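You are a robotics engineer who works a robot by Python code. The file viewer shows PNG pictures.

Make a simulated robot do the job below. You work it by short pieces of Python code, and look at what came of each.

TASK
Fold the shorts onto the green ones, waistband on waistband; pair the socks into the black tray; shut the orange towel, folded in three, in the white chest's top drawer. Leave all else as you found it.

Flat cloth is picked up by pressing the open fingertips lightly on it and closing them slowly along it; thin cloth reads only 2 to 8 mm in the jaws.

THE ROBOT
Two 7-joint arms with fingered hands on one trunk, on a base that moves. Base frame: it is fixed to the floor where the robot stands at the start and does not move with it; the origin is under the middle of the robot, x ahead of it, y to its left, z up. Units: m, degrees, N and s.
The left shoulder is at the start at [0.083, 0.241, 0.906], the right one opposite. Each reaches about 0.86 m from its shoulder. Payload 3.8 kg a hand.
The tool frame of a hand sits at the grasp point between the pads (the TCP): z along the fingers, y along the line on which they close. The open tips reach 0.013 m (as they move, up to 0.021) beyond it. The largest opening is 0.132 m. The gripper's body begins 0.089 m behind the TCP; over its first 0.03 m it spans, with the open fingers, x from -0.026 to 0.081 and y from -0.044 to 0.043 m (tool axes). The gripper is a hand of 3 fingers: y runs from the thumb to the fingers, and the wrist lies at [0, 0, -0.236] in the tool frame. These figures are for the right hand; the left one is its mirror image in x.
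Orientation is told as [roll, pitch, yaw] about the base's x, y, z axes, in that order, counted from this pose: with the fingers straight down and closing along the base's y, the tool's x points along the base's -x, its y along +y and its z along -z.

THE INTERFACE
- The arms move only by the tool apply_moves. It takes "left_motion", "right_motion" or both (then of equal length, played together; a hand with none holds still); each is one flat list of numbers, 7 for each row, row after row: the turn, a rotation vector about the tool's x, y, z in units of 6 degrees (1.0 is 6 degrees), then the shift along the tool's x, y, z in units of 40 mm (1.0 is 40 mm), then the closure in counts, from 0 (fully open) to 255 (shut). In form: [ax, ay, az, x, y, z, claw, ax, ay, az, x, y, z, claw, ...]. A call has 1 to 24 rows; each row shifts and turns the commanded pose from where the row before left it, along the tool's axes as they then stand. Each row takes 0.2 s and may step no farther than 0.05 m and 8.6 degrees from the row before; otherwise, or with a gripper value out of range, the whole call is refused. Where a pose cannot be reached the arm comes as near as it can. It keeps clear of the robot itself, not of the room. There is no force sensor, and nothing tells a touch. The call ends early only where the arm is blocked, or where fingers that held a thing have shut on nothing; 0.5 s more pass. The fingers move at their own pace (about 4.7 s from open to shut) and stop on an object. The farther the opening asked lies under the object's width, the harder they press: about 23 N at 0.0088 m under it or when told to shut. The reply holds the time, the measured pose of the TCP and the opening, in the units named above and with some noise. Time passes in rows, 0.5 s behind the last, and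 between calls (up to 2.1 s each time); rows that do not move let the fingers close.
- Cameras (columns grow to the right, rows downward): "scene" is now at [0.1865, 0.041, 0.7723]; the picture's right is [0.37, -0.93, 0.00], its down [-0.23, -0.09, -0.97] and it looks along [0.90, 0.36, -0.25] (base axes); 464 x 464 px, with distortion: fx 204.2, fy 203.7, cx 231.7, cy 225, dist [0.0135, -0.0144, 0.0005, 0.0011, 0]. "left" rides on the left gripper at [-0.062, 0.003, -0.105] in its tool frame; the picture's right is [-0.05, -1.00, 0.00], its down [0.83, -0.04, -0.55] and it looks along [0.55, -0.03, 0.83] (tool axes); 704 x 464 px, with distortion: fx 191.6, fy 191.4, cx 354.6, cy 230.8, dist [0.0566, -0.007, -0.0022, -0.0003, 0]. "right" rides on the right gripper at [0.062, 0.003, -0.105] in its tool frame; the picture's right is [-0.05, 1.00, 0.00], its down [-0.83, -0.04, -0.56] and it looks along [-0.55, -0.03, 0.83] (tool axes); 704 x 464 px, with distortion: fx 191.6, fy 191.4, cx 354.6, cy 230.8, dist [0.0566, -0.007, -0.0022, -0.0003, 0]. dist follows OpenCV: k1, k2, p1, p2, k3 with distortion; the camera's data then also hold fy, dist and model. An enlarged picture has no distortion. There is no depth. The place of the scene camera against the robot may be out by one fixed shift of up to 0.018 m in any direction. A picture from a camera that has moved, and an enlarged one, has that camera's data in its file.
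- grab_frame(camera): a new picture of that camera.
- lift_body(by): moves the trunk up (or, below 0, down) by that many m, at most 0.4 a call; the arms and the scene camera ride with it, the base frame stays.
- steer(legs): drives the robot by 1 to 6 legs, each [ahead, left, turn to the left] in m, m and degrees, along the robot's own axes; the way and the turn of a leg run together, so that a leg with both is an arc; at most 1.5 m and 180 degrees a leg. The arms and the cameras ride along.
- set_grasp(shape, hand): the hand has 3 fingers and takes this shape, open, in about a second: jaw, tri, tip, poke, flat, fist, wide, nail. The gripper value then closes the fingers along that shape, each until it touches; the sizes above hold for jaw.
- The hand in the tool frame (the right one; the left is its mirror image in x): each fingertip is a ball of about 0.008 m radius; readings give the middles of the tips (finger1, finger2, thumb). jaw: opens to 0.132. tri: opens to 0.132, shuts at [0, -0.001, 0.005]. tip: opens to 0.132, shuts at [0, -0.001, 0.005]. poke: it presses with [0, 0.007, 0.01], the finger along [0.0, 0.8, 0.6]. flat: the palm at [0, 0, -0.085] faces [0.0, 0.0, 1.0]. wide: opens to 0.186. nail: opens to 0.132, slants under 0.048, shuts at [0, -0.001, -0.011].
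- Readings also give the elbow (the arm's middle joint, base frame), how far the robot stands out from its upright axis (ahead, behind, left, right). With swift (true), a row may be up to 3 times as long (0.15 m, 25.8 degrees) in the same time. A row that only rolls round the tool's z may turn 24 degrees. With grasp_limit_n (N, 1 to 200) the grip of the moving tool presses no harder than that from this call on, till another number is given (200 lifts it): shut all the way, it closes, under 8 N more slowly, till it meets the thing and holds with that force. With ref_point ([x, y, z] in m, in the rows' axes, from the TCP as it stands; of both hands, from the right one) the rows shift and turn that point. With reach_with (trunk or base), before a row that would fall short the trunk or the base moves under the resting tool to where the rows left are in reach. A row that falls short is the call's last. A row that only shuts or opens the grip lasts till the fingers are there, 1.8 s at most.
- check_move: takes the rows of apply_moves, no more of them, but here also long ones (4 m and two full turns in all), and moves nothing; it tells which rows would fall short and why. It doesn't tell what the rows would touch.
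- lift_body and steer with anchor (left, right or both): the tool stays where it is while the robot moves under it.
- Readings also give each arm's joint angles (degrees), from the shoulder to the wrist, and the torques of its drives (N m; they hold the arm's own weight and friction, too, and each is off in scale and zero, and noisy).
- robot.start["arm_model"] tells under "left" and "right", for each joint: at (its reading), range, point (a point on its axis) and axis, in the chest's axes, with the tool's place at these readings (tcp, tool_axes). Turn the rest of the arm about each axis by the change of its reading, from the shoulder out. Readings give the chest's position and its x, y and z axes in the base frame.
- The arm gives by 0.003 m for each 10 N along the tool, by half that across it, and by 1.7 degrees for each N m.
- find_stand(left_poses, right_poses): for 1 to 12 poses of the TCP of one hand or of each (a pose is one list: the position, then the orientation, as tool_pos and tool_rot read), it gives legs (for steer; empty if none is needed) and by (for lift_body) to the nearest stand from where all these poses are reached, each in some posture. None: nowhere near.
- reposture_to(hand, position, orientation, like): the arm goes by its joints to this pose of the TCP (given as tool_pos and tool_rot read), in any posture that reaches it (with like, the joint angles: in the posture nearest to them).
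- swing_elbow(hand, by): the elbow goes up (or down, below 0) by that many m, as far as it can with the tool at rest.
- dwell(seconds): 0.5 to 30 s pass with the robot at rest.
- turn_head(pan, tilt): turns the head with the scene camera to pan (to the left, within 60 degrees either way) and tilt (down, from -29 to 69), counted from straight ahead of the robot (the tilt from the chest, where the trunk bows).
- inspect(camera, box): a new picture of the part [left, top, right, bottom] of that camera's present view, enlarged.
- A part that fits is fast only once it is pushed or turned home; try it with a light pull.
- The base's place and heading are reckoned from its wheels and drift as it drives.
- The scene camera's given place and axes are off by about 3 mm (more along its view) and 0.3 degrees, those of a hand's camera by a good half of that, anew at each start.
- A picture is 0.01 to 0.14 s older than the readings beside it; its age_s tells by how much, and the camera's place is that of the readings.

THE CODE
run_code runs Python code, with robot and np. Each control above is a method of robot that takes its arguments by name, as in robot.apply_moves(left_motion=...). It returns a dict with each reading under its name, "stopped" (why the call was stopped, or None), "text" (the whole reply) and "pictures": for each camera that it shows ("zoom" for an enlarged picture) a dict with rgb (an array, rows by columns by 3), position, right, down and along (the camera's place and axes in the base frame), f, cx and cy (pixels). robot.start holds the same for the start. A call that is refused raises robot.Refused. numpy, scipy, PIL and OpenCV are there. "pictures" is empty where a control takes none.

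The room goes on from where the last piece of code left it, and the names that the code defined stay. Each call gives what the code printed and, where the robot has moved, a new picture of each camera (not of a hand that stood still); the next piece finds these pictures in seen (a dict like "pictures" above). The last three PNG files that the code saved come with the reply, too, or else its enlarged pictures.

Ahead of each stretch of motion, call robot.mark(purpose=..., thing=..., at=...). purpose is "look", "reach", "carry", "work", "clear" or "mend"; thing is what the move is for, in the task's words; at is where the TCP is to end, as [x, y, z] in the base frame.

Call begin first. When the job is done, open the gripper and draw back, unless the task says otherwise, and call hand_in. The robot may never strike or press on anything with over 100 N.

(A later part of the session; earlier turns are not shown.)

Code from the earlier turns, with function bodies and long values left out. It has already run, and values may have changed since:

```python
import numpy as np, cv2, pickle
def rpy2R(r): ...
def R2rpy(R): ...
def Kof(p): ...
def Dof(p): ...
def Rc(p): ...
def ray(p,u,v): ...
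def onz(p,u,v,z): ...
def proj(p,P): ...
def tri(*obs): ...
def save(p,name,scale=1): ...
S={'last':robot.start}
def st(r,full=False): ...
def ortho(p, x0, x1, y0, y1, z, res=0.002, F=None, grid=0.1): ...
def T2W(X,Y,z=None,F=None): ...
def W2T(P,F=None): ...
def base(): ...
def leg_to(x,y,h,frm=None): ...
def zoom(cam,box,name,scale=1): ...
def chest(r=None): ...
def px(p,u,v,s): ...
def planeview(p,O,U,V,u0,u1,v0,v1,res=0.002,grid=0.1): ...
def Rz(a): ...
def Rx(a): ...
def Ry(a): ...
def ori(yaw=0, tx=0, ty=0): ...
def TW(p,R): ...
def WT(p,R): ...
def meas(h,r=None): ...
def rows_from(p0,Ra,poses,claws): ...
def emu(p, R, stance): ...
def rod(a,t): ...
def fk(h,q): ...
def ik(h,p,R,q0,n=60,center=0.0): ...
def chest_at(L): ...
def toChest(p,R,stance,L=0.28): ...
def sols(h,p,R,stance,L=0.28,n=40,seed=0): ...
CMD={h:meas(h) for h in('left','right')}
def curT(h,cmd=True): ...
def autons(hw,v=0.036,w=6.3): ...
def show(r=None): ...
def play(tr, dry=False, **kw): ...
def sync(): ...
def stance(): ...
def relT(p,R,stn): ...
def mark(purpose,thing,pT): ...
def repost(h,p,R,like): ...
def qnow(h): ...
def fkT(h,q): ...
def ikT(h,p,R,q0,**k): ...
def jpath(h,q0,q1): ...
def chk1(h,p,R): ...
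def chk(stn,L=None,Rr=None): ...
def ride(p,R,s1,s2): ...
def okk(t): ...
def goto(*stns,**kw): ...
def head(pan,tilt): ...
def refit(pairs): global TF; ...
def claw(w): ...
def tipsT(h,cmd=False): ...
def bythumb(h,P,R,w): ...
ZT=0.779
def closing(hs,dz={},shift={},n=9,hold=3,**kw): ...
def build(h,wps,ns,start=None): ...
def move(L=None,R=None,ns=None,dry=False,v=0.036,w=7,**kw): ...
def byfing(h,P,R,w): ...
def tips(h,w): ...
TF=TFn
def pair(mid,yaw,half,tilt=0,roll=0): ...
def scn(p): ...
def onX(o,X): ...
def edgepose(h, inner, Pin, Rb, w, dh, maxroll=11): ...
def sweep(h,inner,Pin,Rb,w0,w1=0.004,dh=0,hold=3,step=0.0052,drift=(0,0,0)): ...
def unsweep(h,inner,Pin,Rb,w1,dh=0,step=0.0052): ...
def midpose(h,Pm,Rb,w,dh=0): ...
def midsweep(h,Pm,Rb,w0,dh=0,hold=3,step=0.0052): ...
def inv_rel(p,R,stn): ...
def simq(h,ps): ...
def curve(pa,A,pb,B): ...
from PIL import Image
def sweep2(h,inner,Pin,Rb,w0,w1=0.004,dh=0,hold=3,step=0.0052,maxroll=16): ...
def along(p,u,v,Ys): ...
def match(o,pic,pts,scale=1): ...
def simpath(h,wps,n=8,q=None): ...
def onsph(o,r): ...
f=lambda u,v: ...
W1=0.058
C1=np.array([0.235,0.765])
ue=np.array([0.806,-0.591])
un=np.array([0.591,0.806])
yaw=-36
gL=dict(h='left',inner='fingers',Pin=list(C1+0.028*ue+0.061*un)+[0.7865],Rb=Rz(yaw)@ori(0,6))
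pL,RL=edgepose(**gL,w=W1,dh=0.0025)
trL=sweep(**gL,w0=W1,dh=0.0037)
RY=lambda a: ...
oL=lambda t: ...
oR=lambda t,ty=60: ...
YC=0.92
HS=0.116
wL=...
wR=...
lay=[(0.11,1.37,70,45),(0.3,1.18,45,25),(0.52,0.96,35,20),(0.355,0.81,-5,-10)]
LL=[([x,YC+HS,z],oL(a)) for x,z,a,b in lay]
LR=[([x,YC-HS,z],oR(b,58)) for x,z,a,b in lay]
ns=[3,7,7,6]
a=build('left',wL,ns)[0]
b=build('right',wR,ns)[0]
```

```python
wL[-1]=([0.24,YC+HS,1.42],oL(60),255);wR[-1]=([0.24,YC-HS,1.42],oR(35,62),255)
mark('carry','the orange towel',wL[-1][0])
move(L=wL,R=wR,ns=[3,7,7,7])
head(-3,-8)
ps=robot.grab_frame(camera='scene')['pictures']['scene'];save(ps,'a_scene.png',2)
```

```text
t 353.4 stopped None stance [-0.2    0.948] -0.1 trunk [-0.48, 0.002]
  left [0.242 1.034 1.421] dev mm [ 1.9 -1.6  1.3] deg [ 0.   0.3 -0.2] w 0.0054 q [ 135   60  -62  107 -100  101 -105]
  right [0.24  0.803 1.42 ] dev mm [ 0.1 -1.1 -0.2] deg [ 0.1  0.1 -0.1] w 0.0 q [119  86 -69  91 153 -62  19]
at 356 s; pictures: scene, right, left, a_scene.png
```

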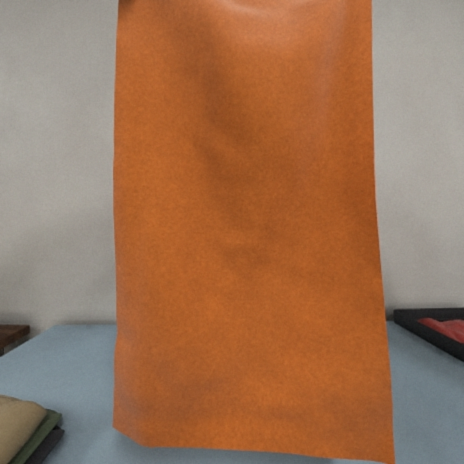

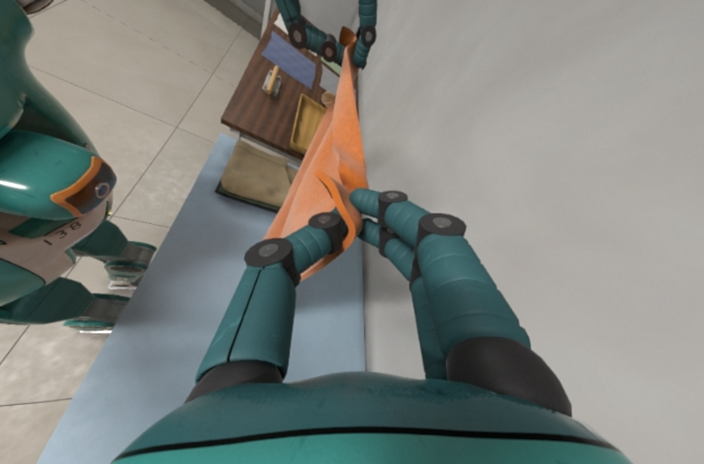

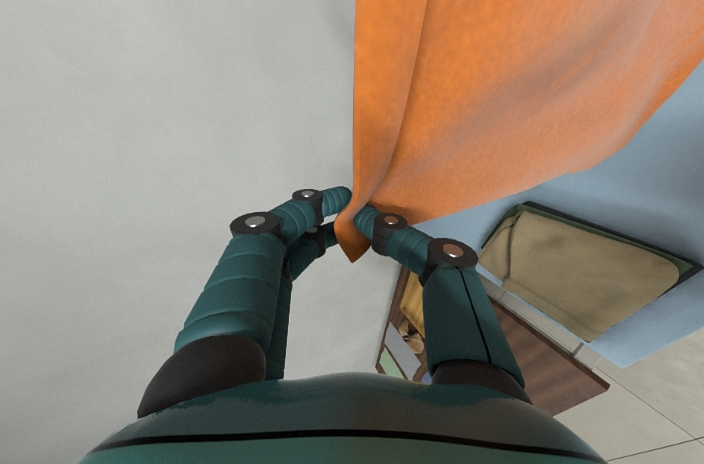

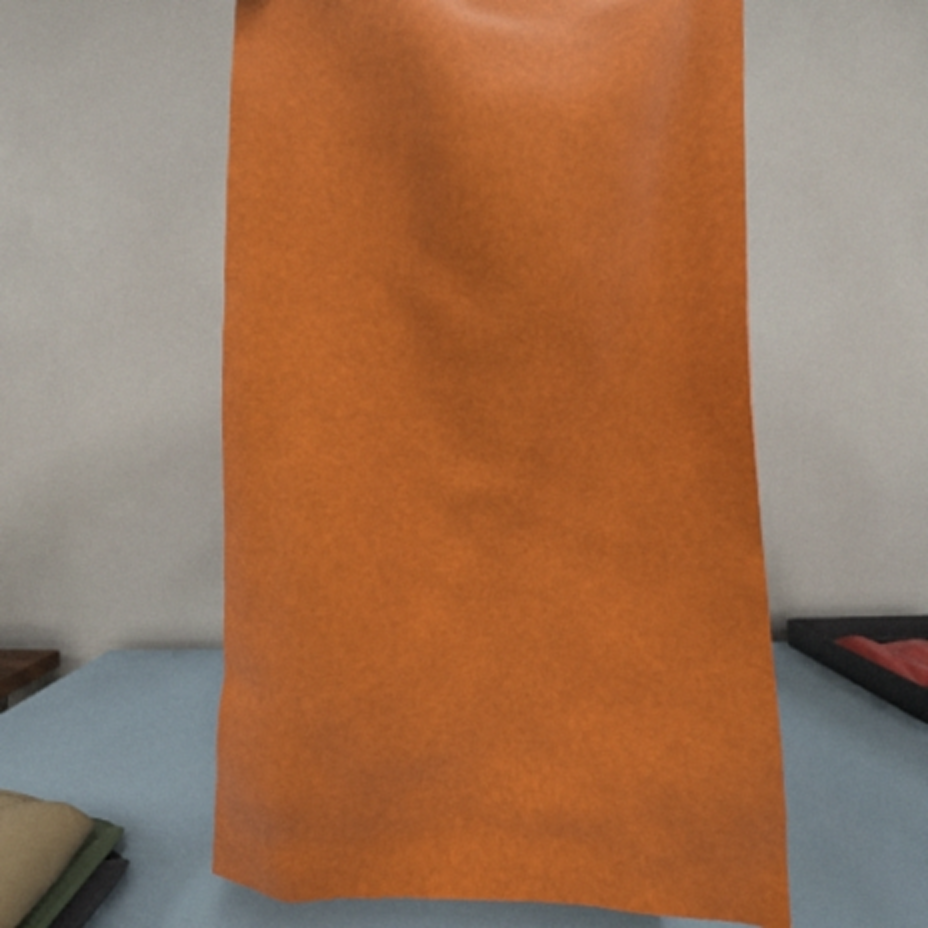

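```python
def atX(o,x):
    a,d=ray(*o);a=W2T(a);d=Rz(-TF[2])@d;return a+d*(x-a[0])/d[0]
ps=robot.grab_frame(camera='scene')['pictures']['scene'];save(ps,'a_scene.png',2)
pl=robot.grab_frame(camera='left')['pictures']['left'];save(pl,'a_left.png',2)
pr=robot.grab_frame(camera='right')['pictures']['right'];save(pr,'a_right.png',2)
s=scn(ps)
for x in (0.22,0.24,0.26): print(x,[atX(px(s,u,v,2),x).round(3).tolist() for u,v in [(213,873),(290,901),(500,901),(790,926)]])
print(tipsT('left'),tipsT('right'))
```

```text
0.22 [[0.22, 1.065, 0.901], [0.22, 1.027, 0.885], [0.22, 0.922, 0.88], [0.22, 0.761, 0.849]]
0.24 [[0.24, 1.075, 0.881], [0.24, 1.034, 0.864], [0.24, 0.919, 0.858], [0.24, 0.743, 0.824]]
0.26 [[0.26, 1.086, 0.861], [0.26, 1.042, 0.842], [0.26, 0.916, 0.835], [0.26, 0.724, 0.798]]
[[0.251 1.022 1.428]
 [0.25  1.046 1.427]
 [0.24  1.035 1.415]] [[0.238 0.814 1.428]
 [0.253 0.803 1.412]
 [0.236 0.808 1.414]]
at 356 s; pictures: a_scene.png, a_left.png, a_right.png
```

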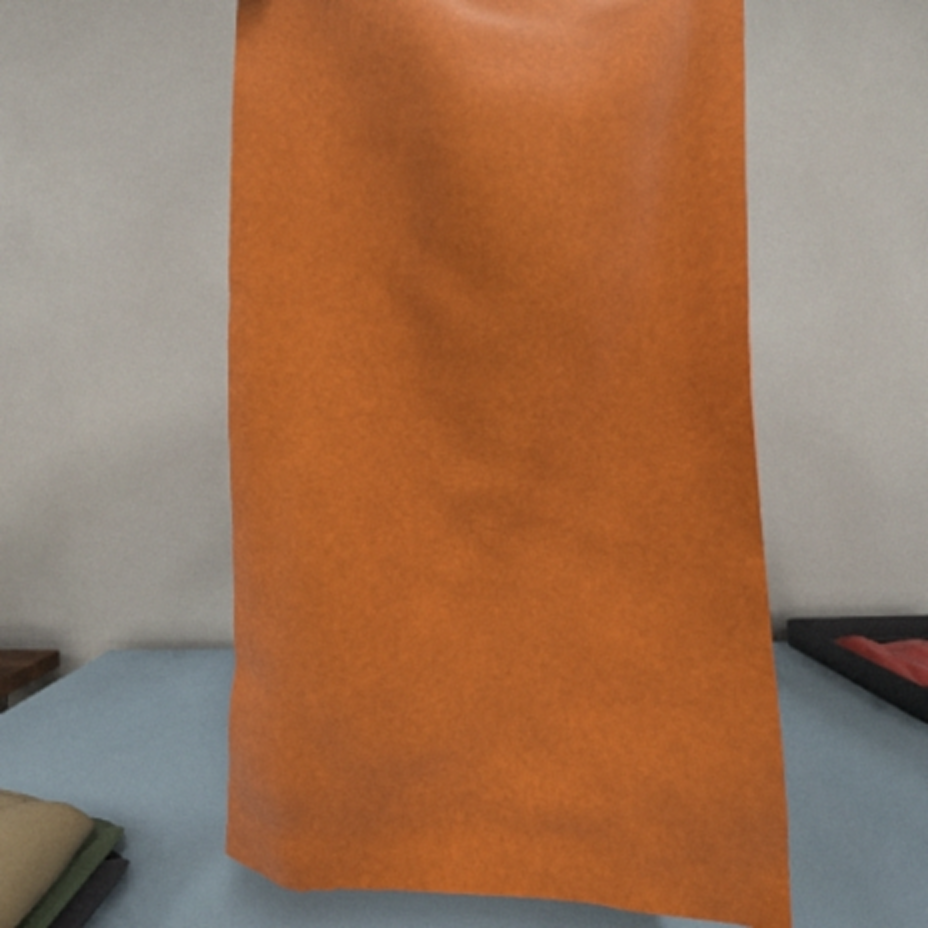

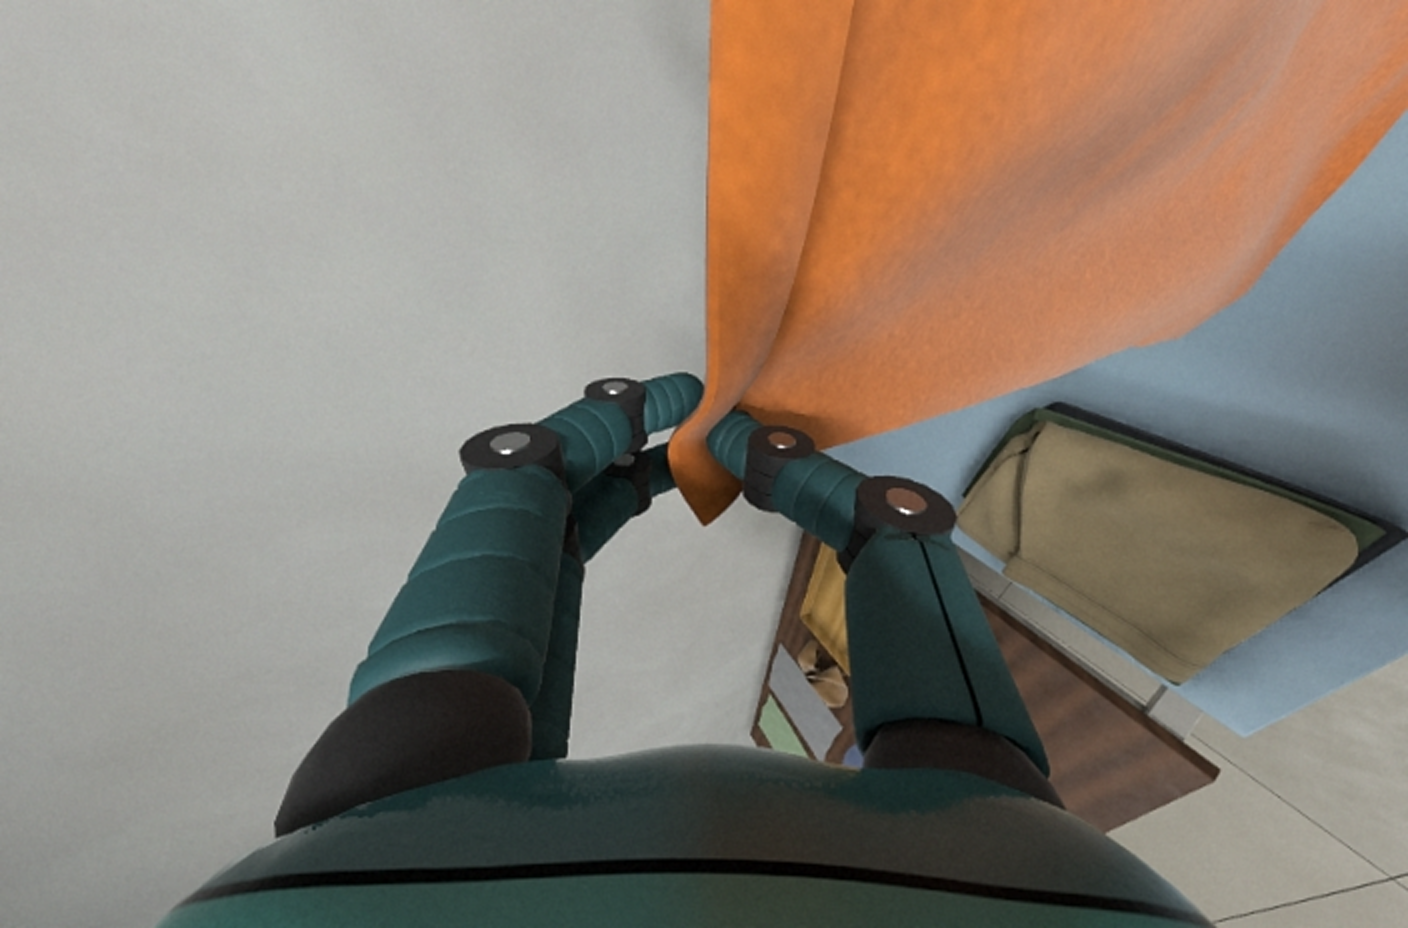

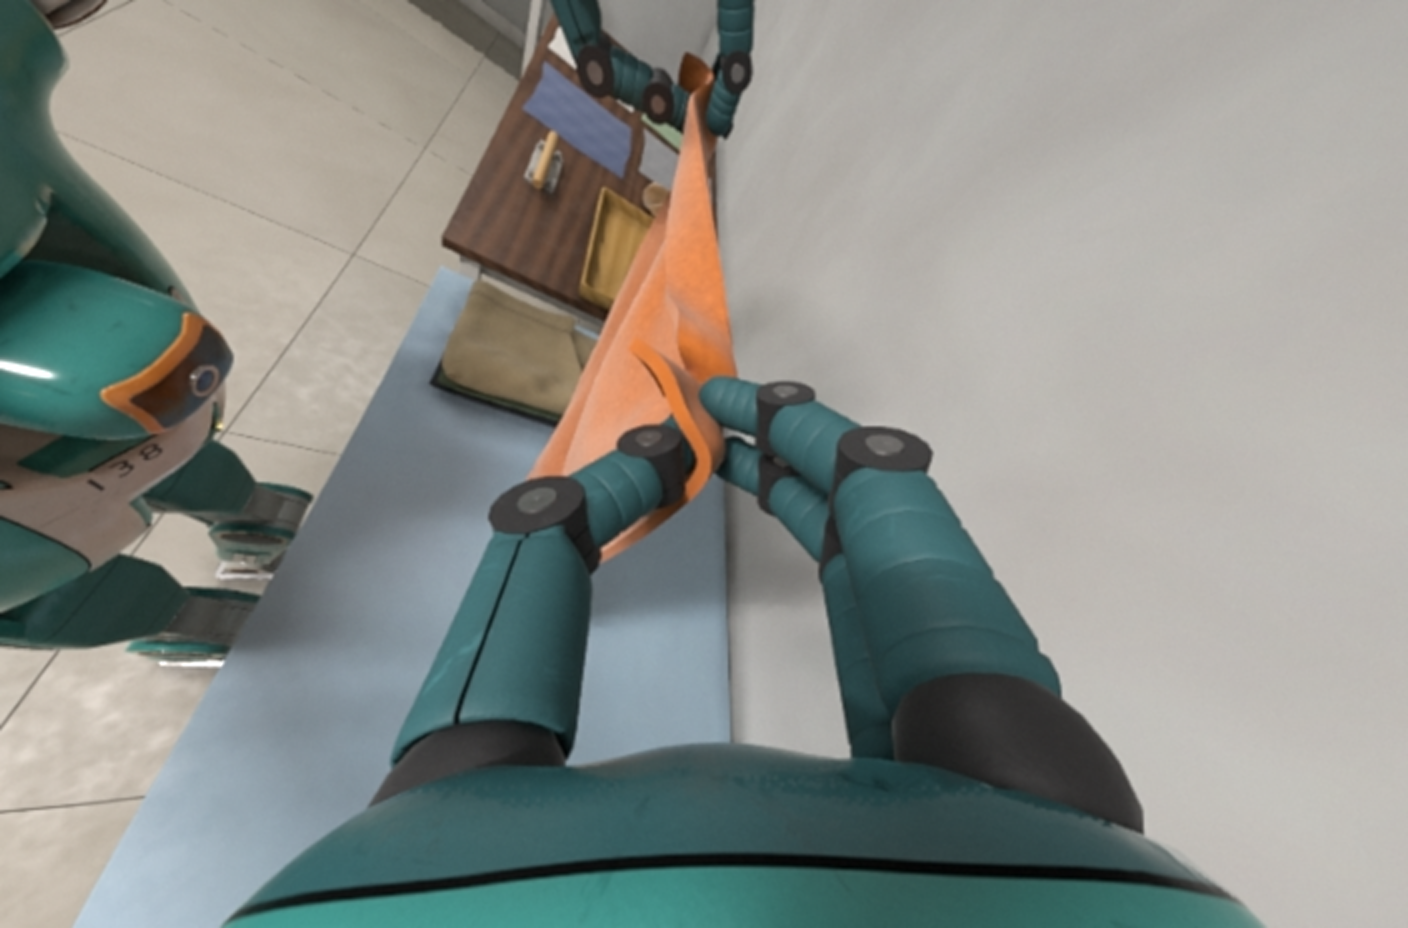

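```python
HS=0.119
def both(pts,dzr=0):
    return [([x,YC+HS,z],oL(a),255) for x,z,a,b,c in pts],[([x,YC-HS,z+dzr],oR(b,c),255) for x,z,a,b,c in pts]
lay1=[(0.095,1.385,72,45,62),(0.11,1.348,70,45,62),(0.17,1.305,62,42,60),(0.40,1.08,40,42,52)]
lay2=[(0.52,0.955,35,45,42),(0.45,0.90,15,25,45),(0.36,0.81,-5,0,45)]
wL,wR=both(lay1+lay2)
for x in simpath('left',wL):print('L',x)
for x in simpath('right',wR):print('R',x)
print(chk(stance(),[w[:2] for w in wL],[w[:2] for w in wR]))
```

```text
L ([151, 64, -61, 137, -88, 106, -76], 0.0)
L ([150, 64, -66, 141, -90, 103, -72], 0.0)
L ([141, 65, -73, 137, -97, 95, -77], 0.0)
L ([111, 51, -90, 100, -112, 68, -100], 0.0)
L ([98, 32, -92, 57, -105, 53, -123], 0.0)
L ([95, 30, -89, 54, -91, 66, -134], 0.0)
L ([86, 25, -88, 50, -82, 75, -139], 0.0)
R ([112, 112, -57, 124, 159, -49, 19], 0.0)
R ([111, 114, -63, 128, 160, -45, 11], 0.0)
R ([105, 106, -67, 124, 155, -42, 8], 0.0)
R ([79, 71, -69, 90, 139, -34, -12], 0.0)
R ([73, 45, -62, 53, 125, -38, -22], 0.0)
R ([68, 46, -59, 57, 121, -51, -8], 0.0)
R ([61, 43, -59, 55, 119, -64, 4], 0.0)
every row is in reach
at 356 s; pictures: scene
```

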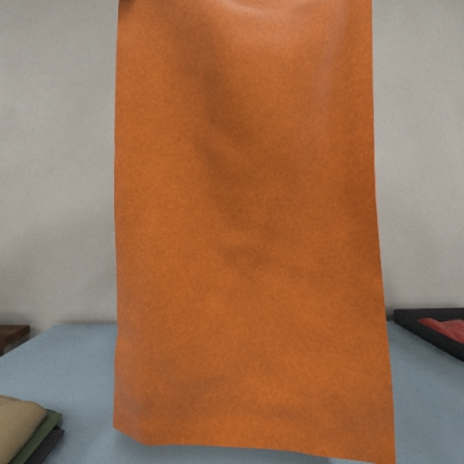

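```python
HS=0.117
head(-3,50)
wL,wR=both(lay1)
mark('work','the orange towel',wL[-1][0])
move(L=wL,R=wR,ns=[9,4,3,8],dry=True)
move(L=wL,R=wR,ns=[9,4,3,8])
ps=robot.grab_frame(camera='scene')['pictures']['scene'];save(ps,'a_scene.png',2)
Image.fromarray(ortho(scn(ps),0.0,0.5,0.65,1.2,ZT+0.004,0.0007,F=TF,grid=0.05)).save('a_o.png')
```

```text
rows [9, 4, 3, 9]
every row is in reach
t 364.3 stopped None stance [-0.2    0.948] -0.1 trunk [-0.48, 0.002]
  left [0.401 1.036 1.08 ] dev mm [ 0.6 -1.3  0.4] deg [ 0.1  0.2 -0.1] w 0.0037 q [ 108   50  -86   99 -113   70 -101]
  right [0.401 0.803 1.08 ] dev mm [0.5 0.5 0.2] deg [-0.1 -0.1  0. ] w 0.0 q [ 81  71 -72  89 140 -34 -13]
at 365 s; pictures: scene, right, left, a_scene.png, a_o.png
```

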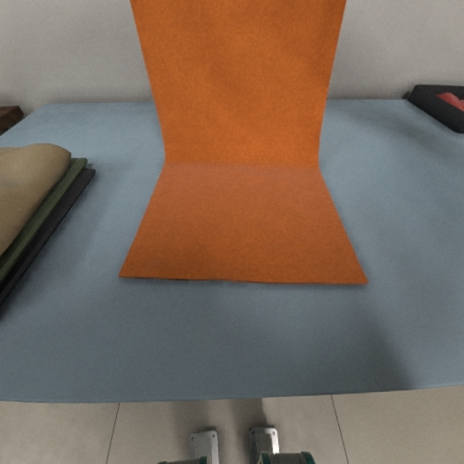

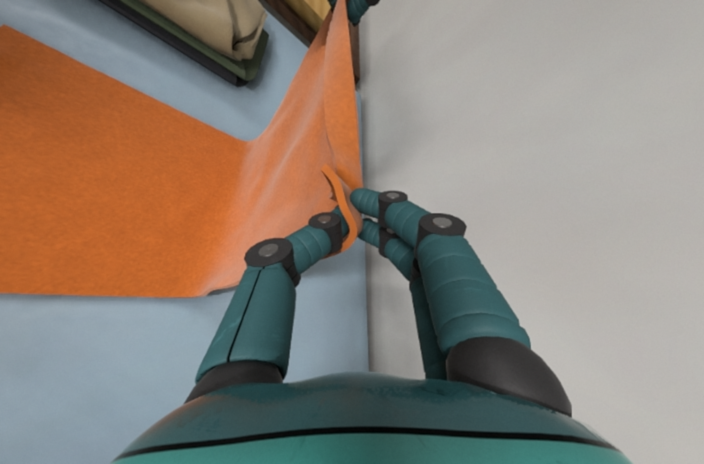

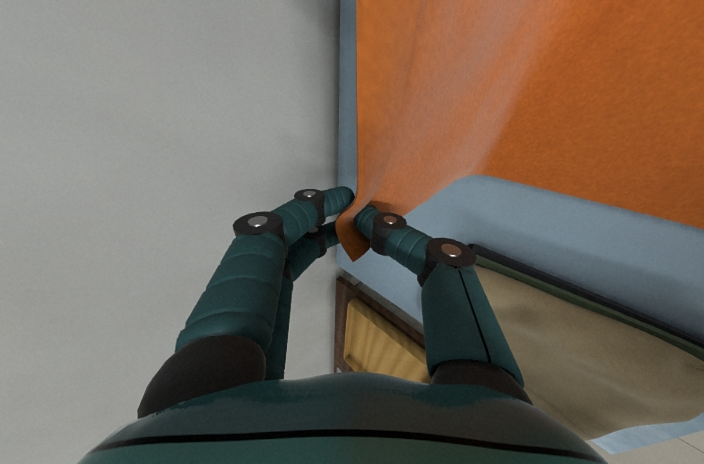

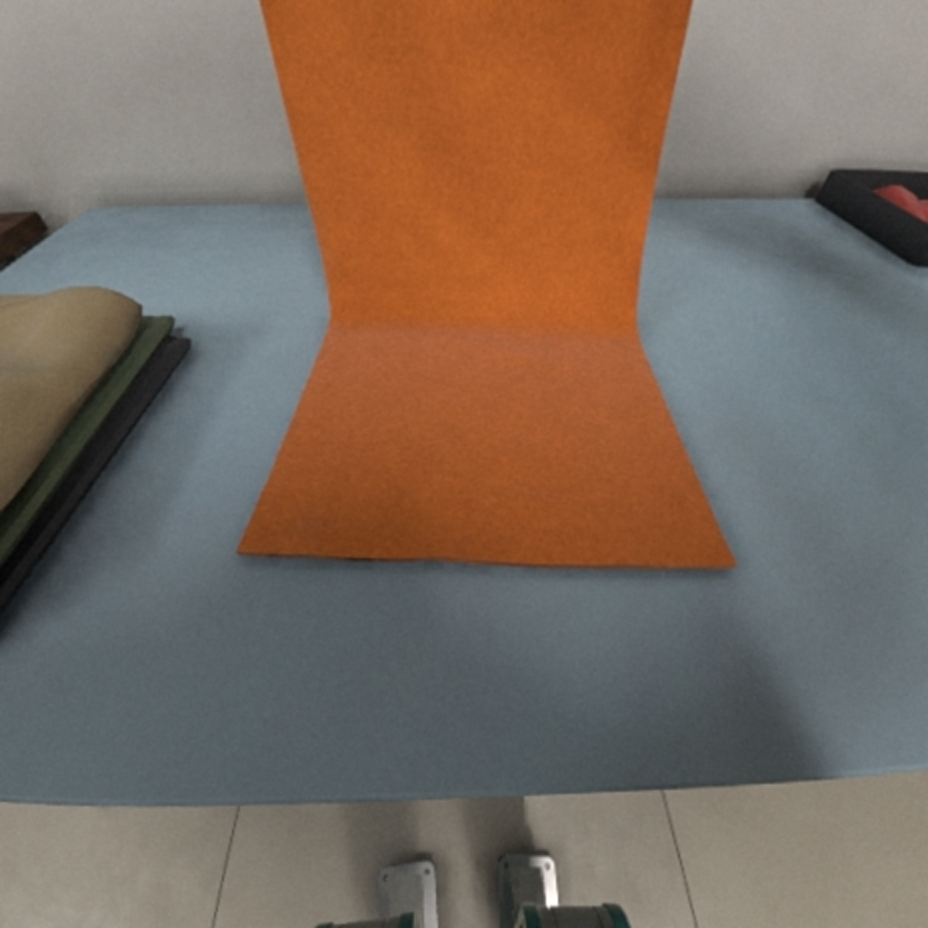

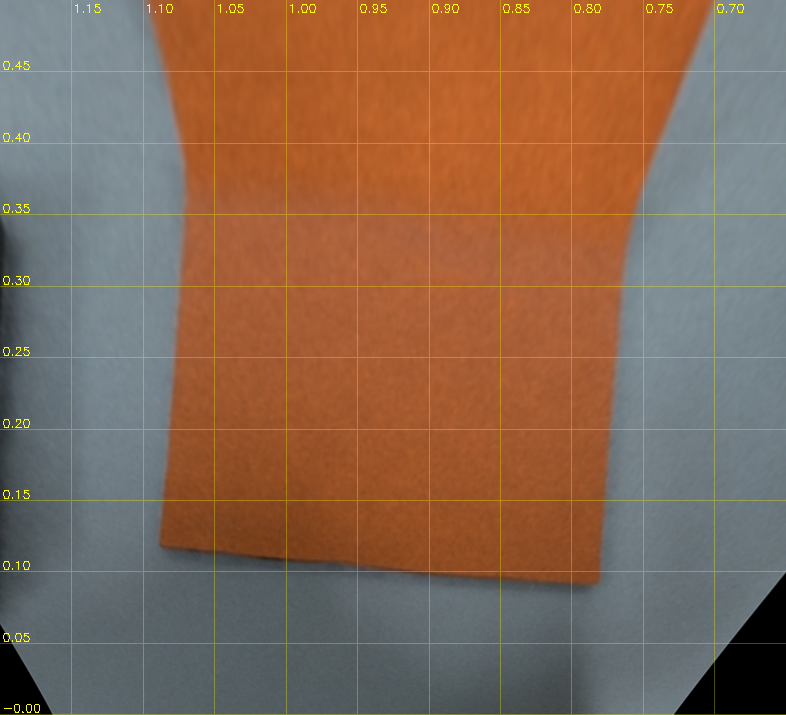

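```python
TO=np.array([0.1045,0.9345]);TA=-4.5
def tw(u,v,z): return np.r_[TO,0]+Rz(TA)@[u,v,0]+[0,0,z]
def both2(pts):
    return [(tw(u,hs+0.001,z),Rz(TA)@oL(a),255) for u,z,hs,a,b,c in pts],[(tw(u,-hs-0.003,z),Rz(TA)@oR(b,c),255) for u,z,hs,a,b,c in pts]
wL,wR=both2([(0.405,0.962,0.117,33,45,42),(0.335,0.918,0.118,15,25,42),(0.275,0.855,0.118,3,8,40),(0.253,0.818,0.118,-3,0,38)])
print([w[0].round(3) for w in wL],[w[0].round(3) for w in wR])
mark('work','the orange towel',wL[-1][0])
move(L=wL,R=wR,ns=[6,4,4,3],dry=True)
```

```text
[array([0.518, 1.02 , 0.962]), array([0.448, 1.027, 0.918]), array([0.388, 1.032, 0.855]), array([0.366, 1.033, 0.818])] [array([0.499, 0.783, 0.962]), array([0.429, 0.788, 0.918]), array([0.369, 0.792, 0.855]), array([0.347, 0.794, 0.818])]
rows [6, 4, 4, 3]
every row is in reach
at 366 s; pictures: scene
```

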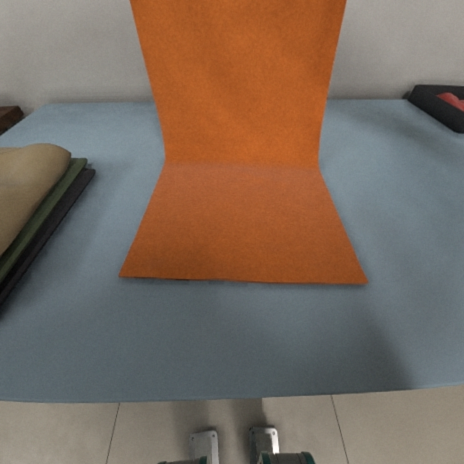

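```python
move(L=wL,R=wR,ns=[6,4,4,3])
zs=zoom('scene',[120,70,360,310],'a_zs.png',2)
ps=robot.grab_frame(camera='scene')['pictures']['scene']
TFt=(*T2W(*TO),TF[2]+TA)
Image.fromarray(ortho(scn(ps),-0.03,0.5,-0.25,0.25,ZT+0.006,0.0007,F=TFt,grid=0.05)).save('a_o.png')
```

```text
t 369.4 stopped None stance [-0.2    0.948] -0.1 trunk [-0.48, 0.002]
  left [0.365 1.03  0.82 ] dev mm [-0.5 -2.8  1.7] deg [-0.2 -0.2 -0.3] w 0.0024 q [  86   26  -86   52  -86   76 -142]
  right [0.349 0.796 0.818] dev mm [1.5 1.8 0.2] deg [ 0.3 -0.1  0.1] w 0.0 q [ 79  52 -95  69 141 -45   8]
at 369 s; pictures: scene, right, left, a_zs.png, a_o.png
```

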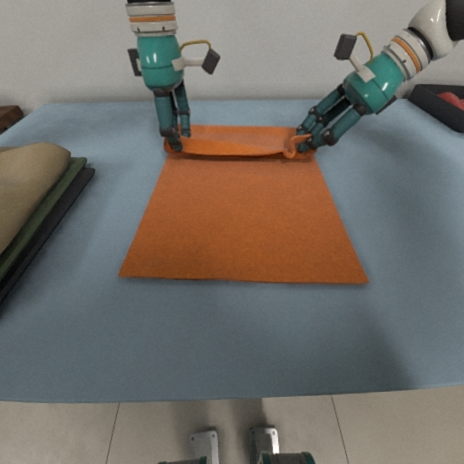

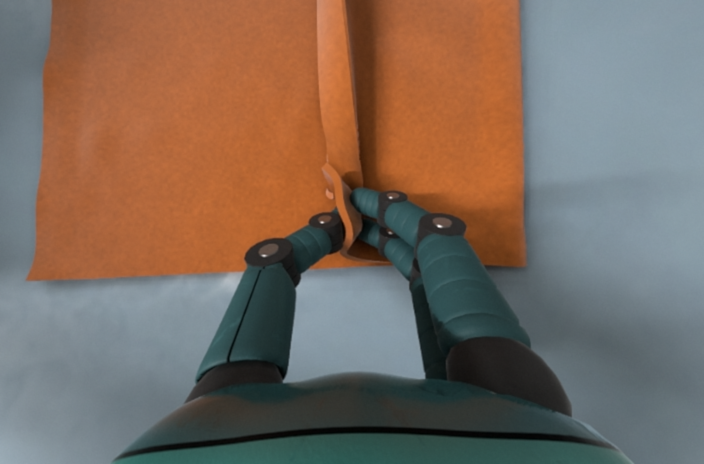

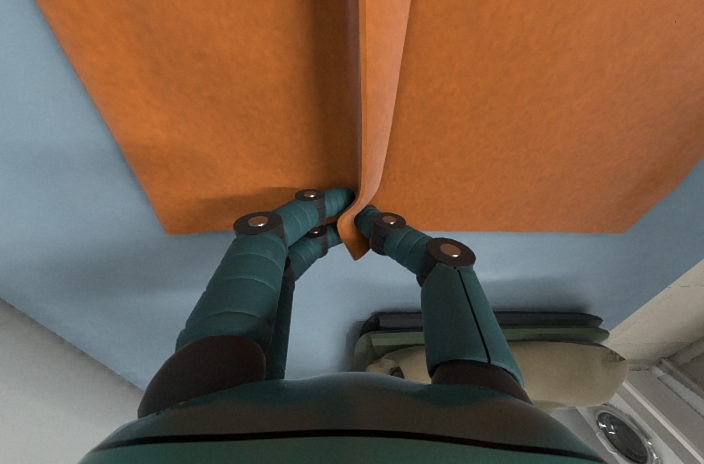

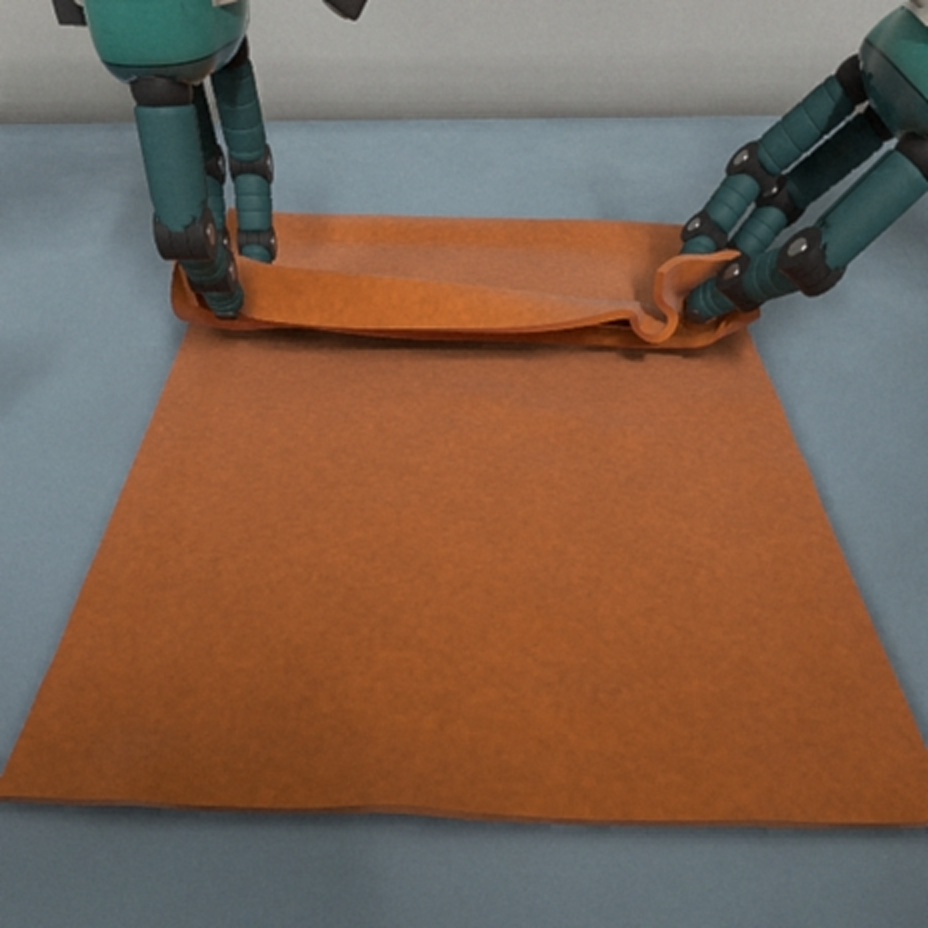

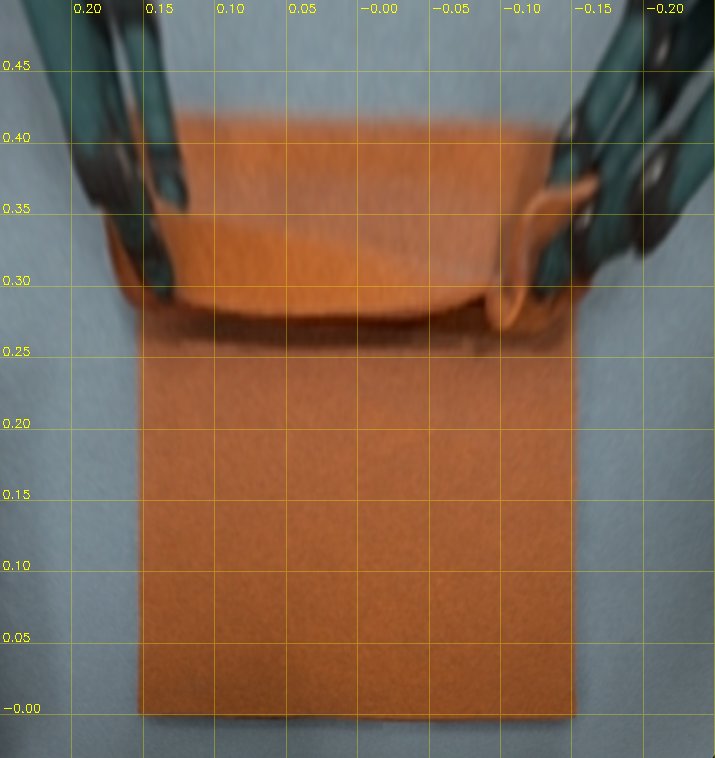

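```python
pl=seen['left'];pr=seen['right']
a=ortho(pl,-0.03,0.47,-0.2,0.2,ZT+0.008,0.0007,F=TFt,grid=0.05);b=ortho(pr,-0.03,0.47,-0.2,0.2,ZT+0.008,0.0007,F=TFt,grid=0.05)
Image.fromarray(np.hstack([a,b])).save('a_o.png')
def TU(P): 
    P=np.array(P,float);return np.r_[(Rz(-TA)@np.r_[P[:2]-TO,0])[:2],P[2]]
print([TU(x).round(3) for x in tipsT('left')],[TU(x).round(3) for x in tipsT('right')])
```

```text
[array([0.261, 0.104, 0.814]), array([0.261, 0.128, 0.815]), array([0.246, 0.116, 0.817])] [array([ 0.258, -0.106,  0.821]), array([ 0.26 , -0.125,  0.805]), array([ 0.249, -0.116,  0.814])]
at 369 s; pictures: a_o.png
```

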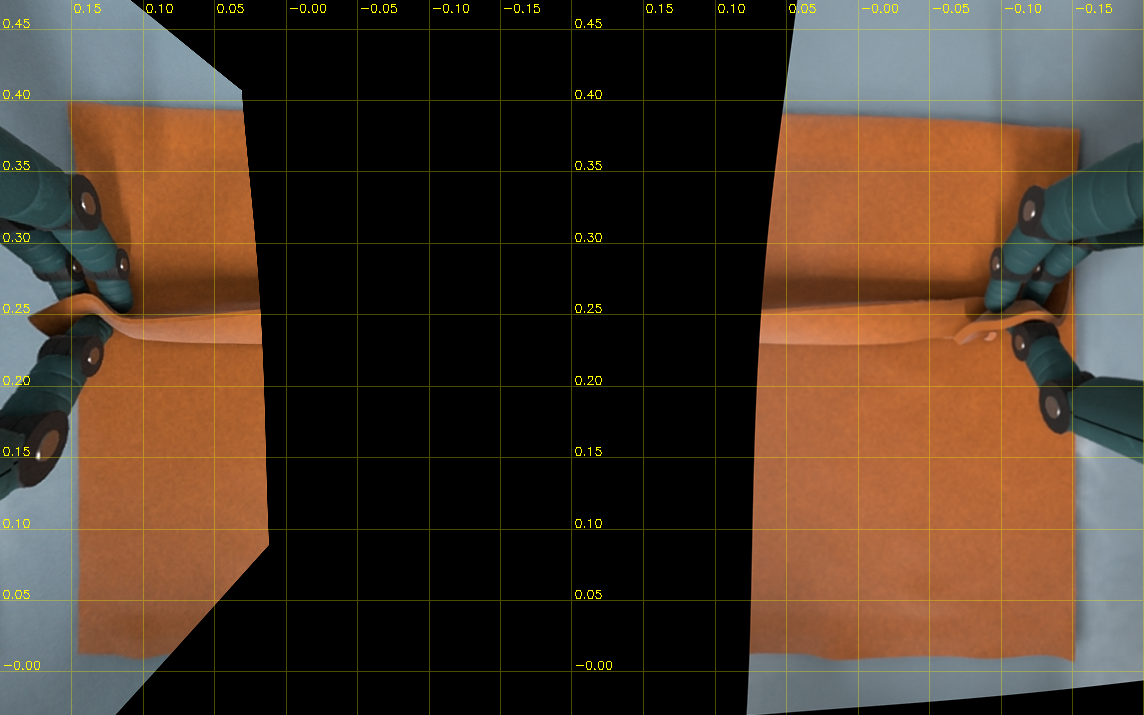

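```python
RLf=Rz(TA)@oL(0);RRf=Rz(TA)@oR(0,32)
FL=tw(0.249,0.1165,0.7945);FR=tw(0.246,-0.117,0.8005)
def rel(h,F,R,w): return (byfing(h,F,R,w),R,claw(w) if w>0.011 else 255)
wL=[rel('left',FL,RLf,0.004),rel('left',FL,RLf,0.014),rel('left',FL+[0,0,0.002],RLf,0.035),rel('left',FL+[0,0,0.004],RLf,0.05)]
wR=[rel('right',FR,RRf,0.004),rel('right',FR,RRf,0.014),rel('right',FR+[0,0,0.002],RRf,0.035),rel('right',FR+[0,0,0.004],RRf,0.05)]
print([(w[0]+tips('right',0.02)@w[1].T)[:,2].round(3) for w in wR[:1]])
move(L=wL[:1],R=wR[:1],ns=[2])
mark('clear','the orange towel',wL[-1][0])
move(L=wL[1:],R=wR[1:],ns=[2,4,3])
zs=zoom('scene',[120,70,360,310],'a_zs.png',2)
```

```text
[array([0.806, 0.793, 0.801])]
t 370.2 stopped None stance [-0.2    0.948] -0.1 trunk [-0.48, 0.002]
  left [0.357 1.03  0.799] dev mm [ 0.4 -1.4  2.3] deg [0.1 0.1 0. ] w 0.0024 q [  84   27  -87   58  -90   71 -136]
  right [0.337 0.799 0.804] dev mm [1.9 1.6 1.1] deg [ 0.4 -0.5  0.1] w 0.0 q [  82   51 -101   73  135  -41   16]
t 372.4 stopped None stance [-0.2    0.948] -0.1 trunk [-0.48, 0.002]
  left [0.33  1.033 0.806] dev mm [ 0.5 -0.2  1.9] deg [0.1 0.1 0. ] w 0.0496 q [  85   32  -88   69  -91   71 -130]
  right [0.308 0.798 0.809] dev mm [ 0.4 -0.3  0.1] deg [ 0.1 -0.1  0.1] w 0.0502 q [  84   56 -103   83  132  -37   20]
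at 372 s; pictures: scene, right, left, a_zs.png
```

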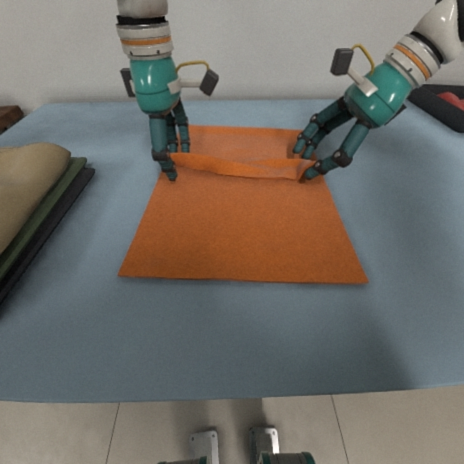

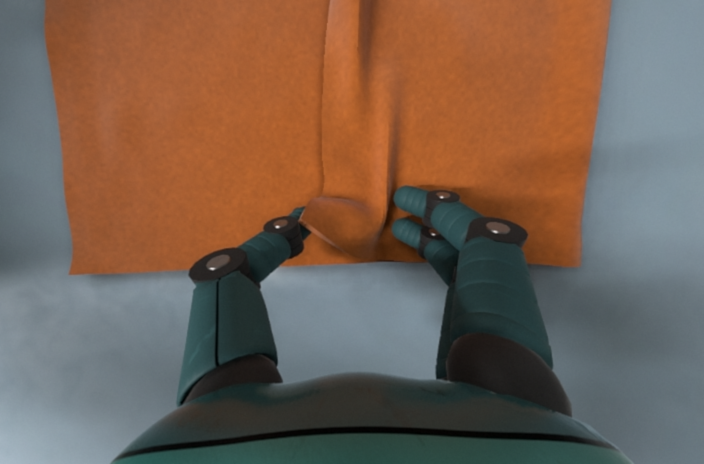

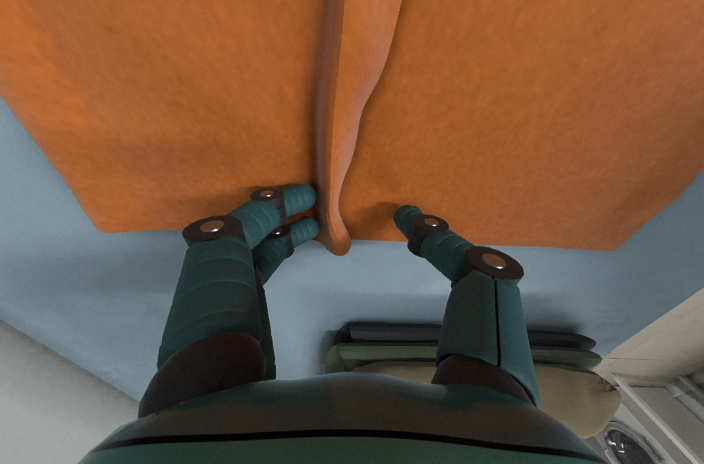

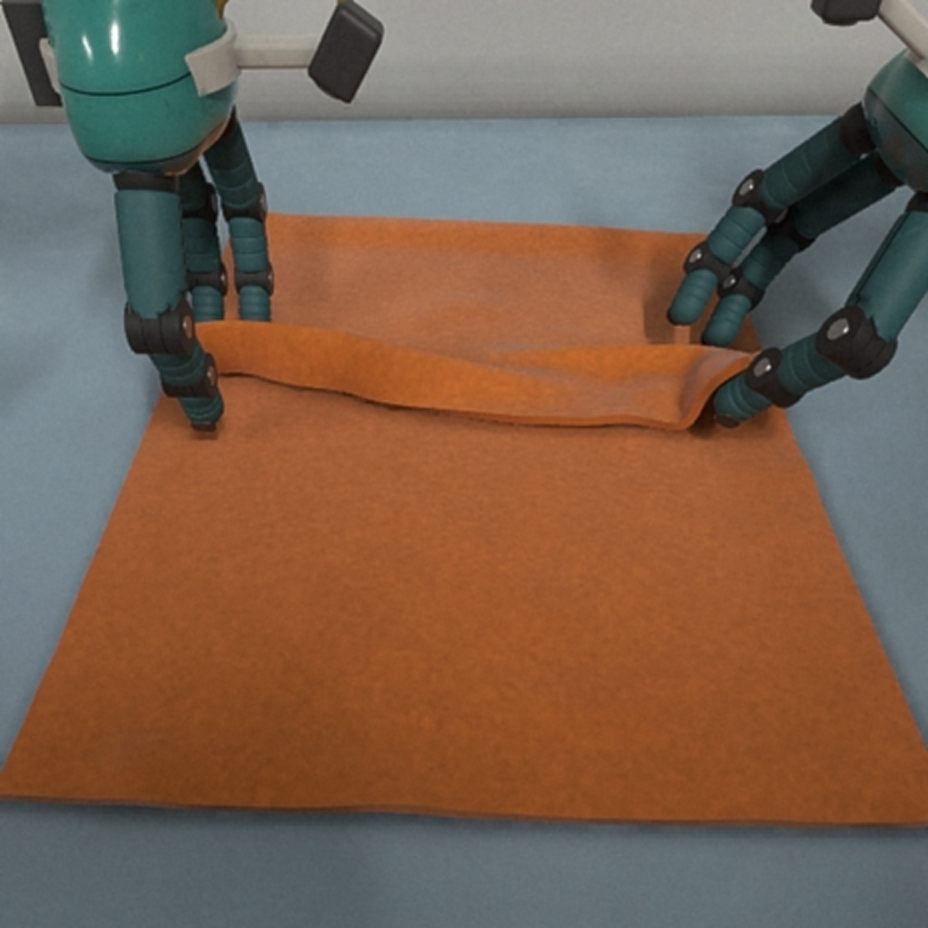

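```python
W1=0.058
pl0,Rl0=curT('left');pr0,Rr0=curT('right')
Rv=Rz(TA)@ori(-90,0)
wL=[(pl0+[-0.002,0,0.035],Rl0,claw(W1)),(tw(0.14,0.122,0.88),Rv,claw(W1)),(tw(0.05,0.122,0.87),Rv,claw(W1))]
wR=[(pr0+[-0.012,-0.012,0.022],Rr0,claw(W1)),(tw(0.14,-0.13,0.88),Rz(TA)@oR(0,16),claw(W1)),(tw(0.05,-0.124,0.87),Rv,claw(W1))]
mark('reach','the orange towel',tw(0.024,0.122,0.79))
move(L=wL,R=wR,ns=[2,4,4],dry=True)
move(L=wL[:2],R=wR[:2],ns=[2,4])
zs=zoom('scene',[120,70,360,310],'a_zs.png',2)
```

```text
rows [2, 4, 4]
every row is in reach
t 374.1 stopped None stance [-0.2    0.948] -0.1 trunk [-0.48, 0.002]
  left [0.254 1.044 0.881] dev mm [ 0.5 -0.6  1. ] deg [0.  0.  0.1] w 0.0575 q [  90   46  -87   98  -90   74 -114]
  right [0.234 0.793 0.879] dev mm [ 0.2 -0.5 -0.5] deg [ 0.1 -0.1 -0.1] w 0.0576 q [ 112   58 -125  108  115  -33   55]
at 374 s; pictures: scene, right, left, a_zs.png
```

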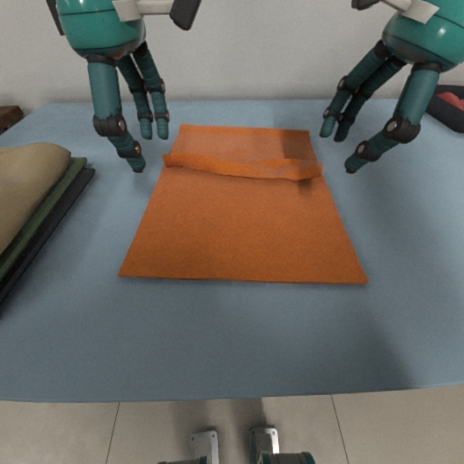

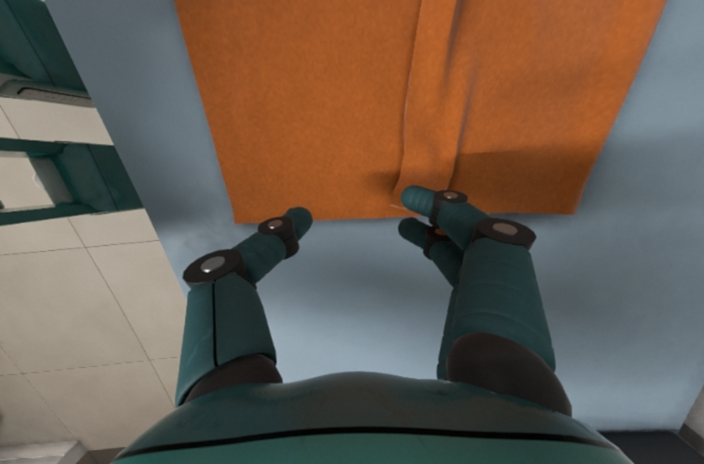

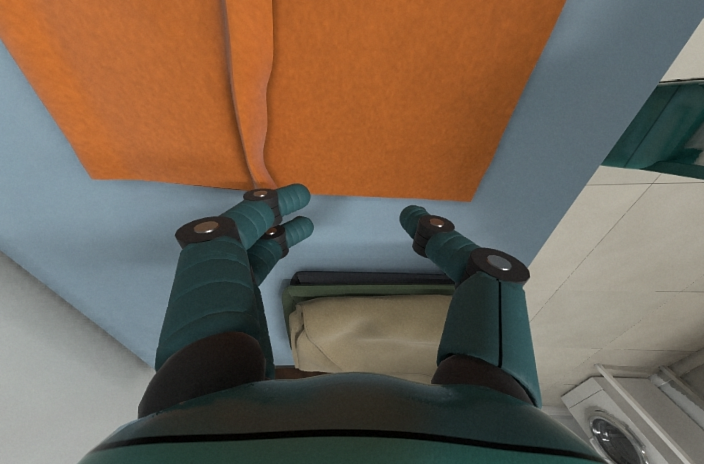

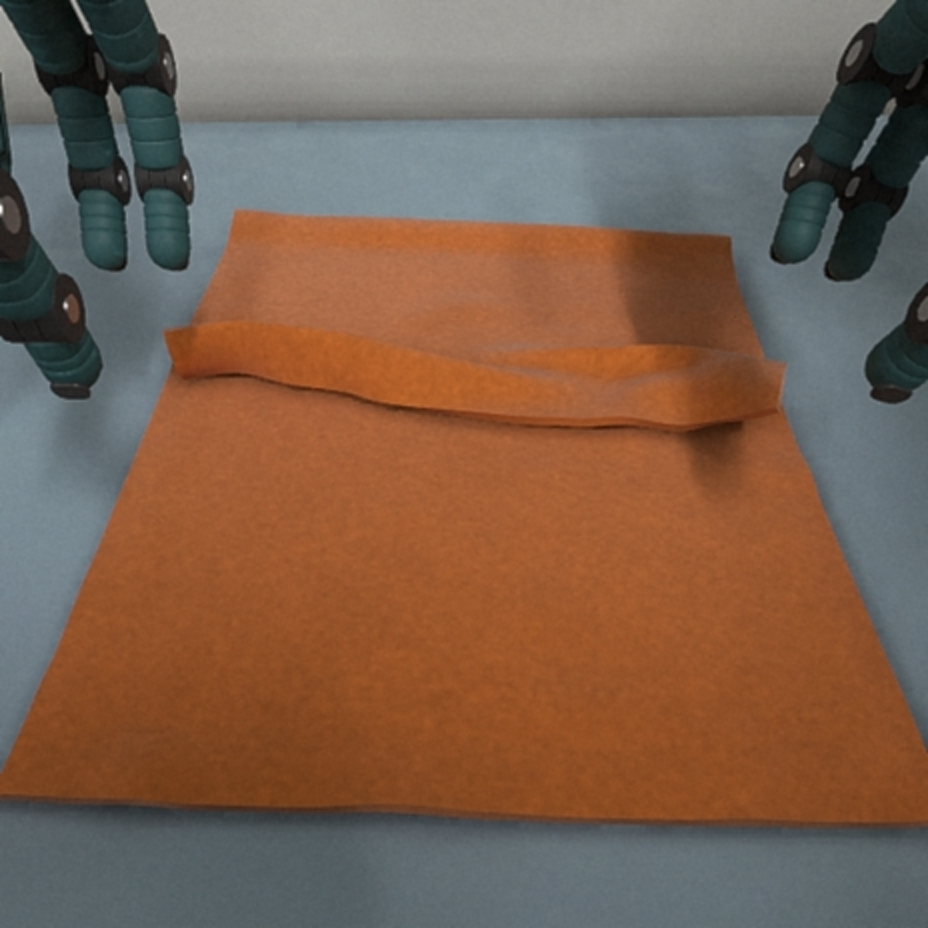

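```python
zl=zoom('left',[170,40,370,230],'a_zl.png',1)
zr=zoom('right',[330,40,530,240],'a_zr.png',1)
z1=zoom('scene',[150,125,230,205],'a_z1.png',1)
z2=zoom('scene',[260,130,340,210],'a_z2.png',1)
Image.fromarray(np.hstack([z1['rgb'],z2['rgb']])).save('a_z1.png')
import os;os.remove('a_z2.png')
```

```text
at 374 s; pictures: a_zl.png, a_zr.png, a_z1.png
```

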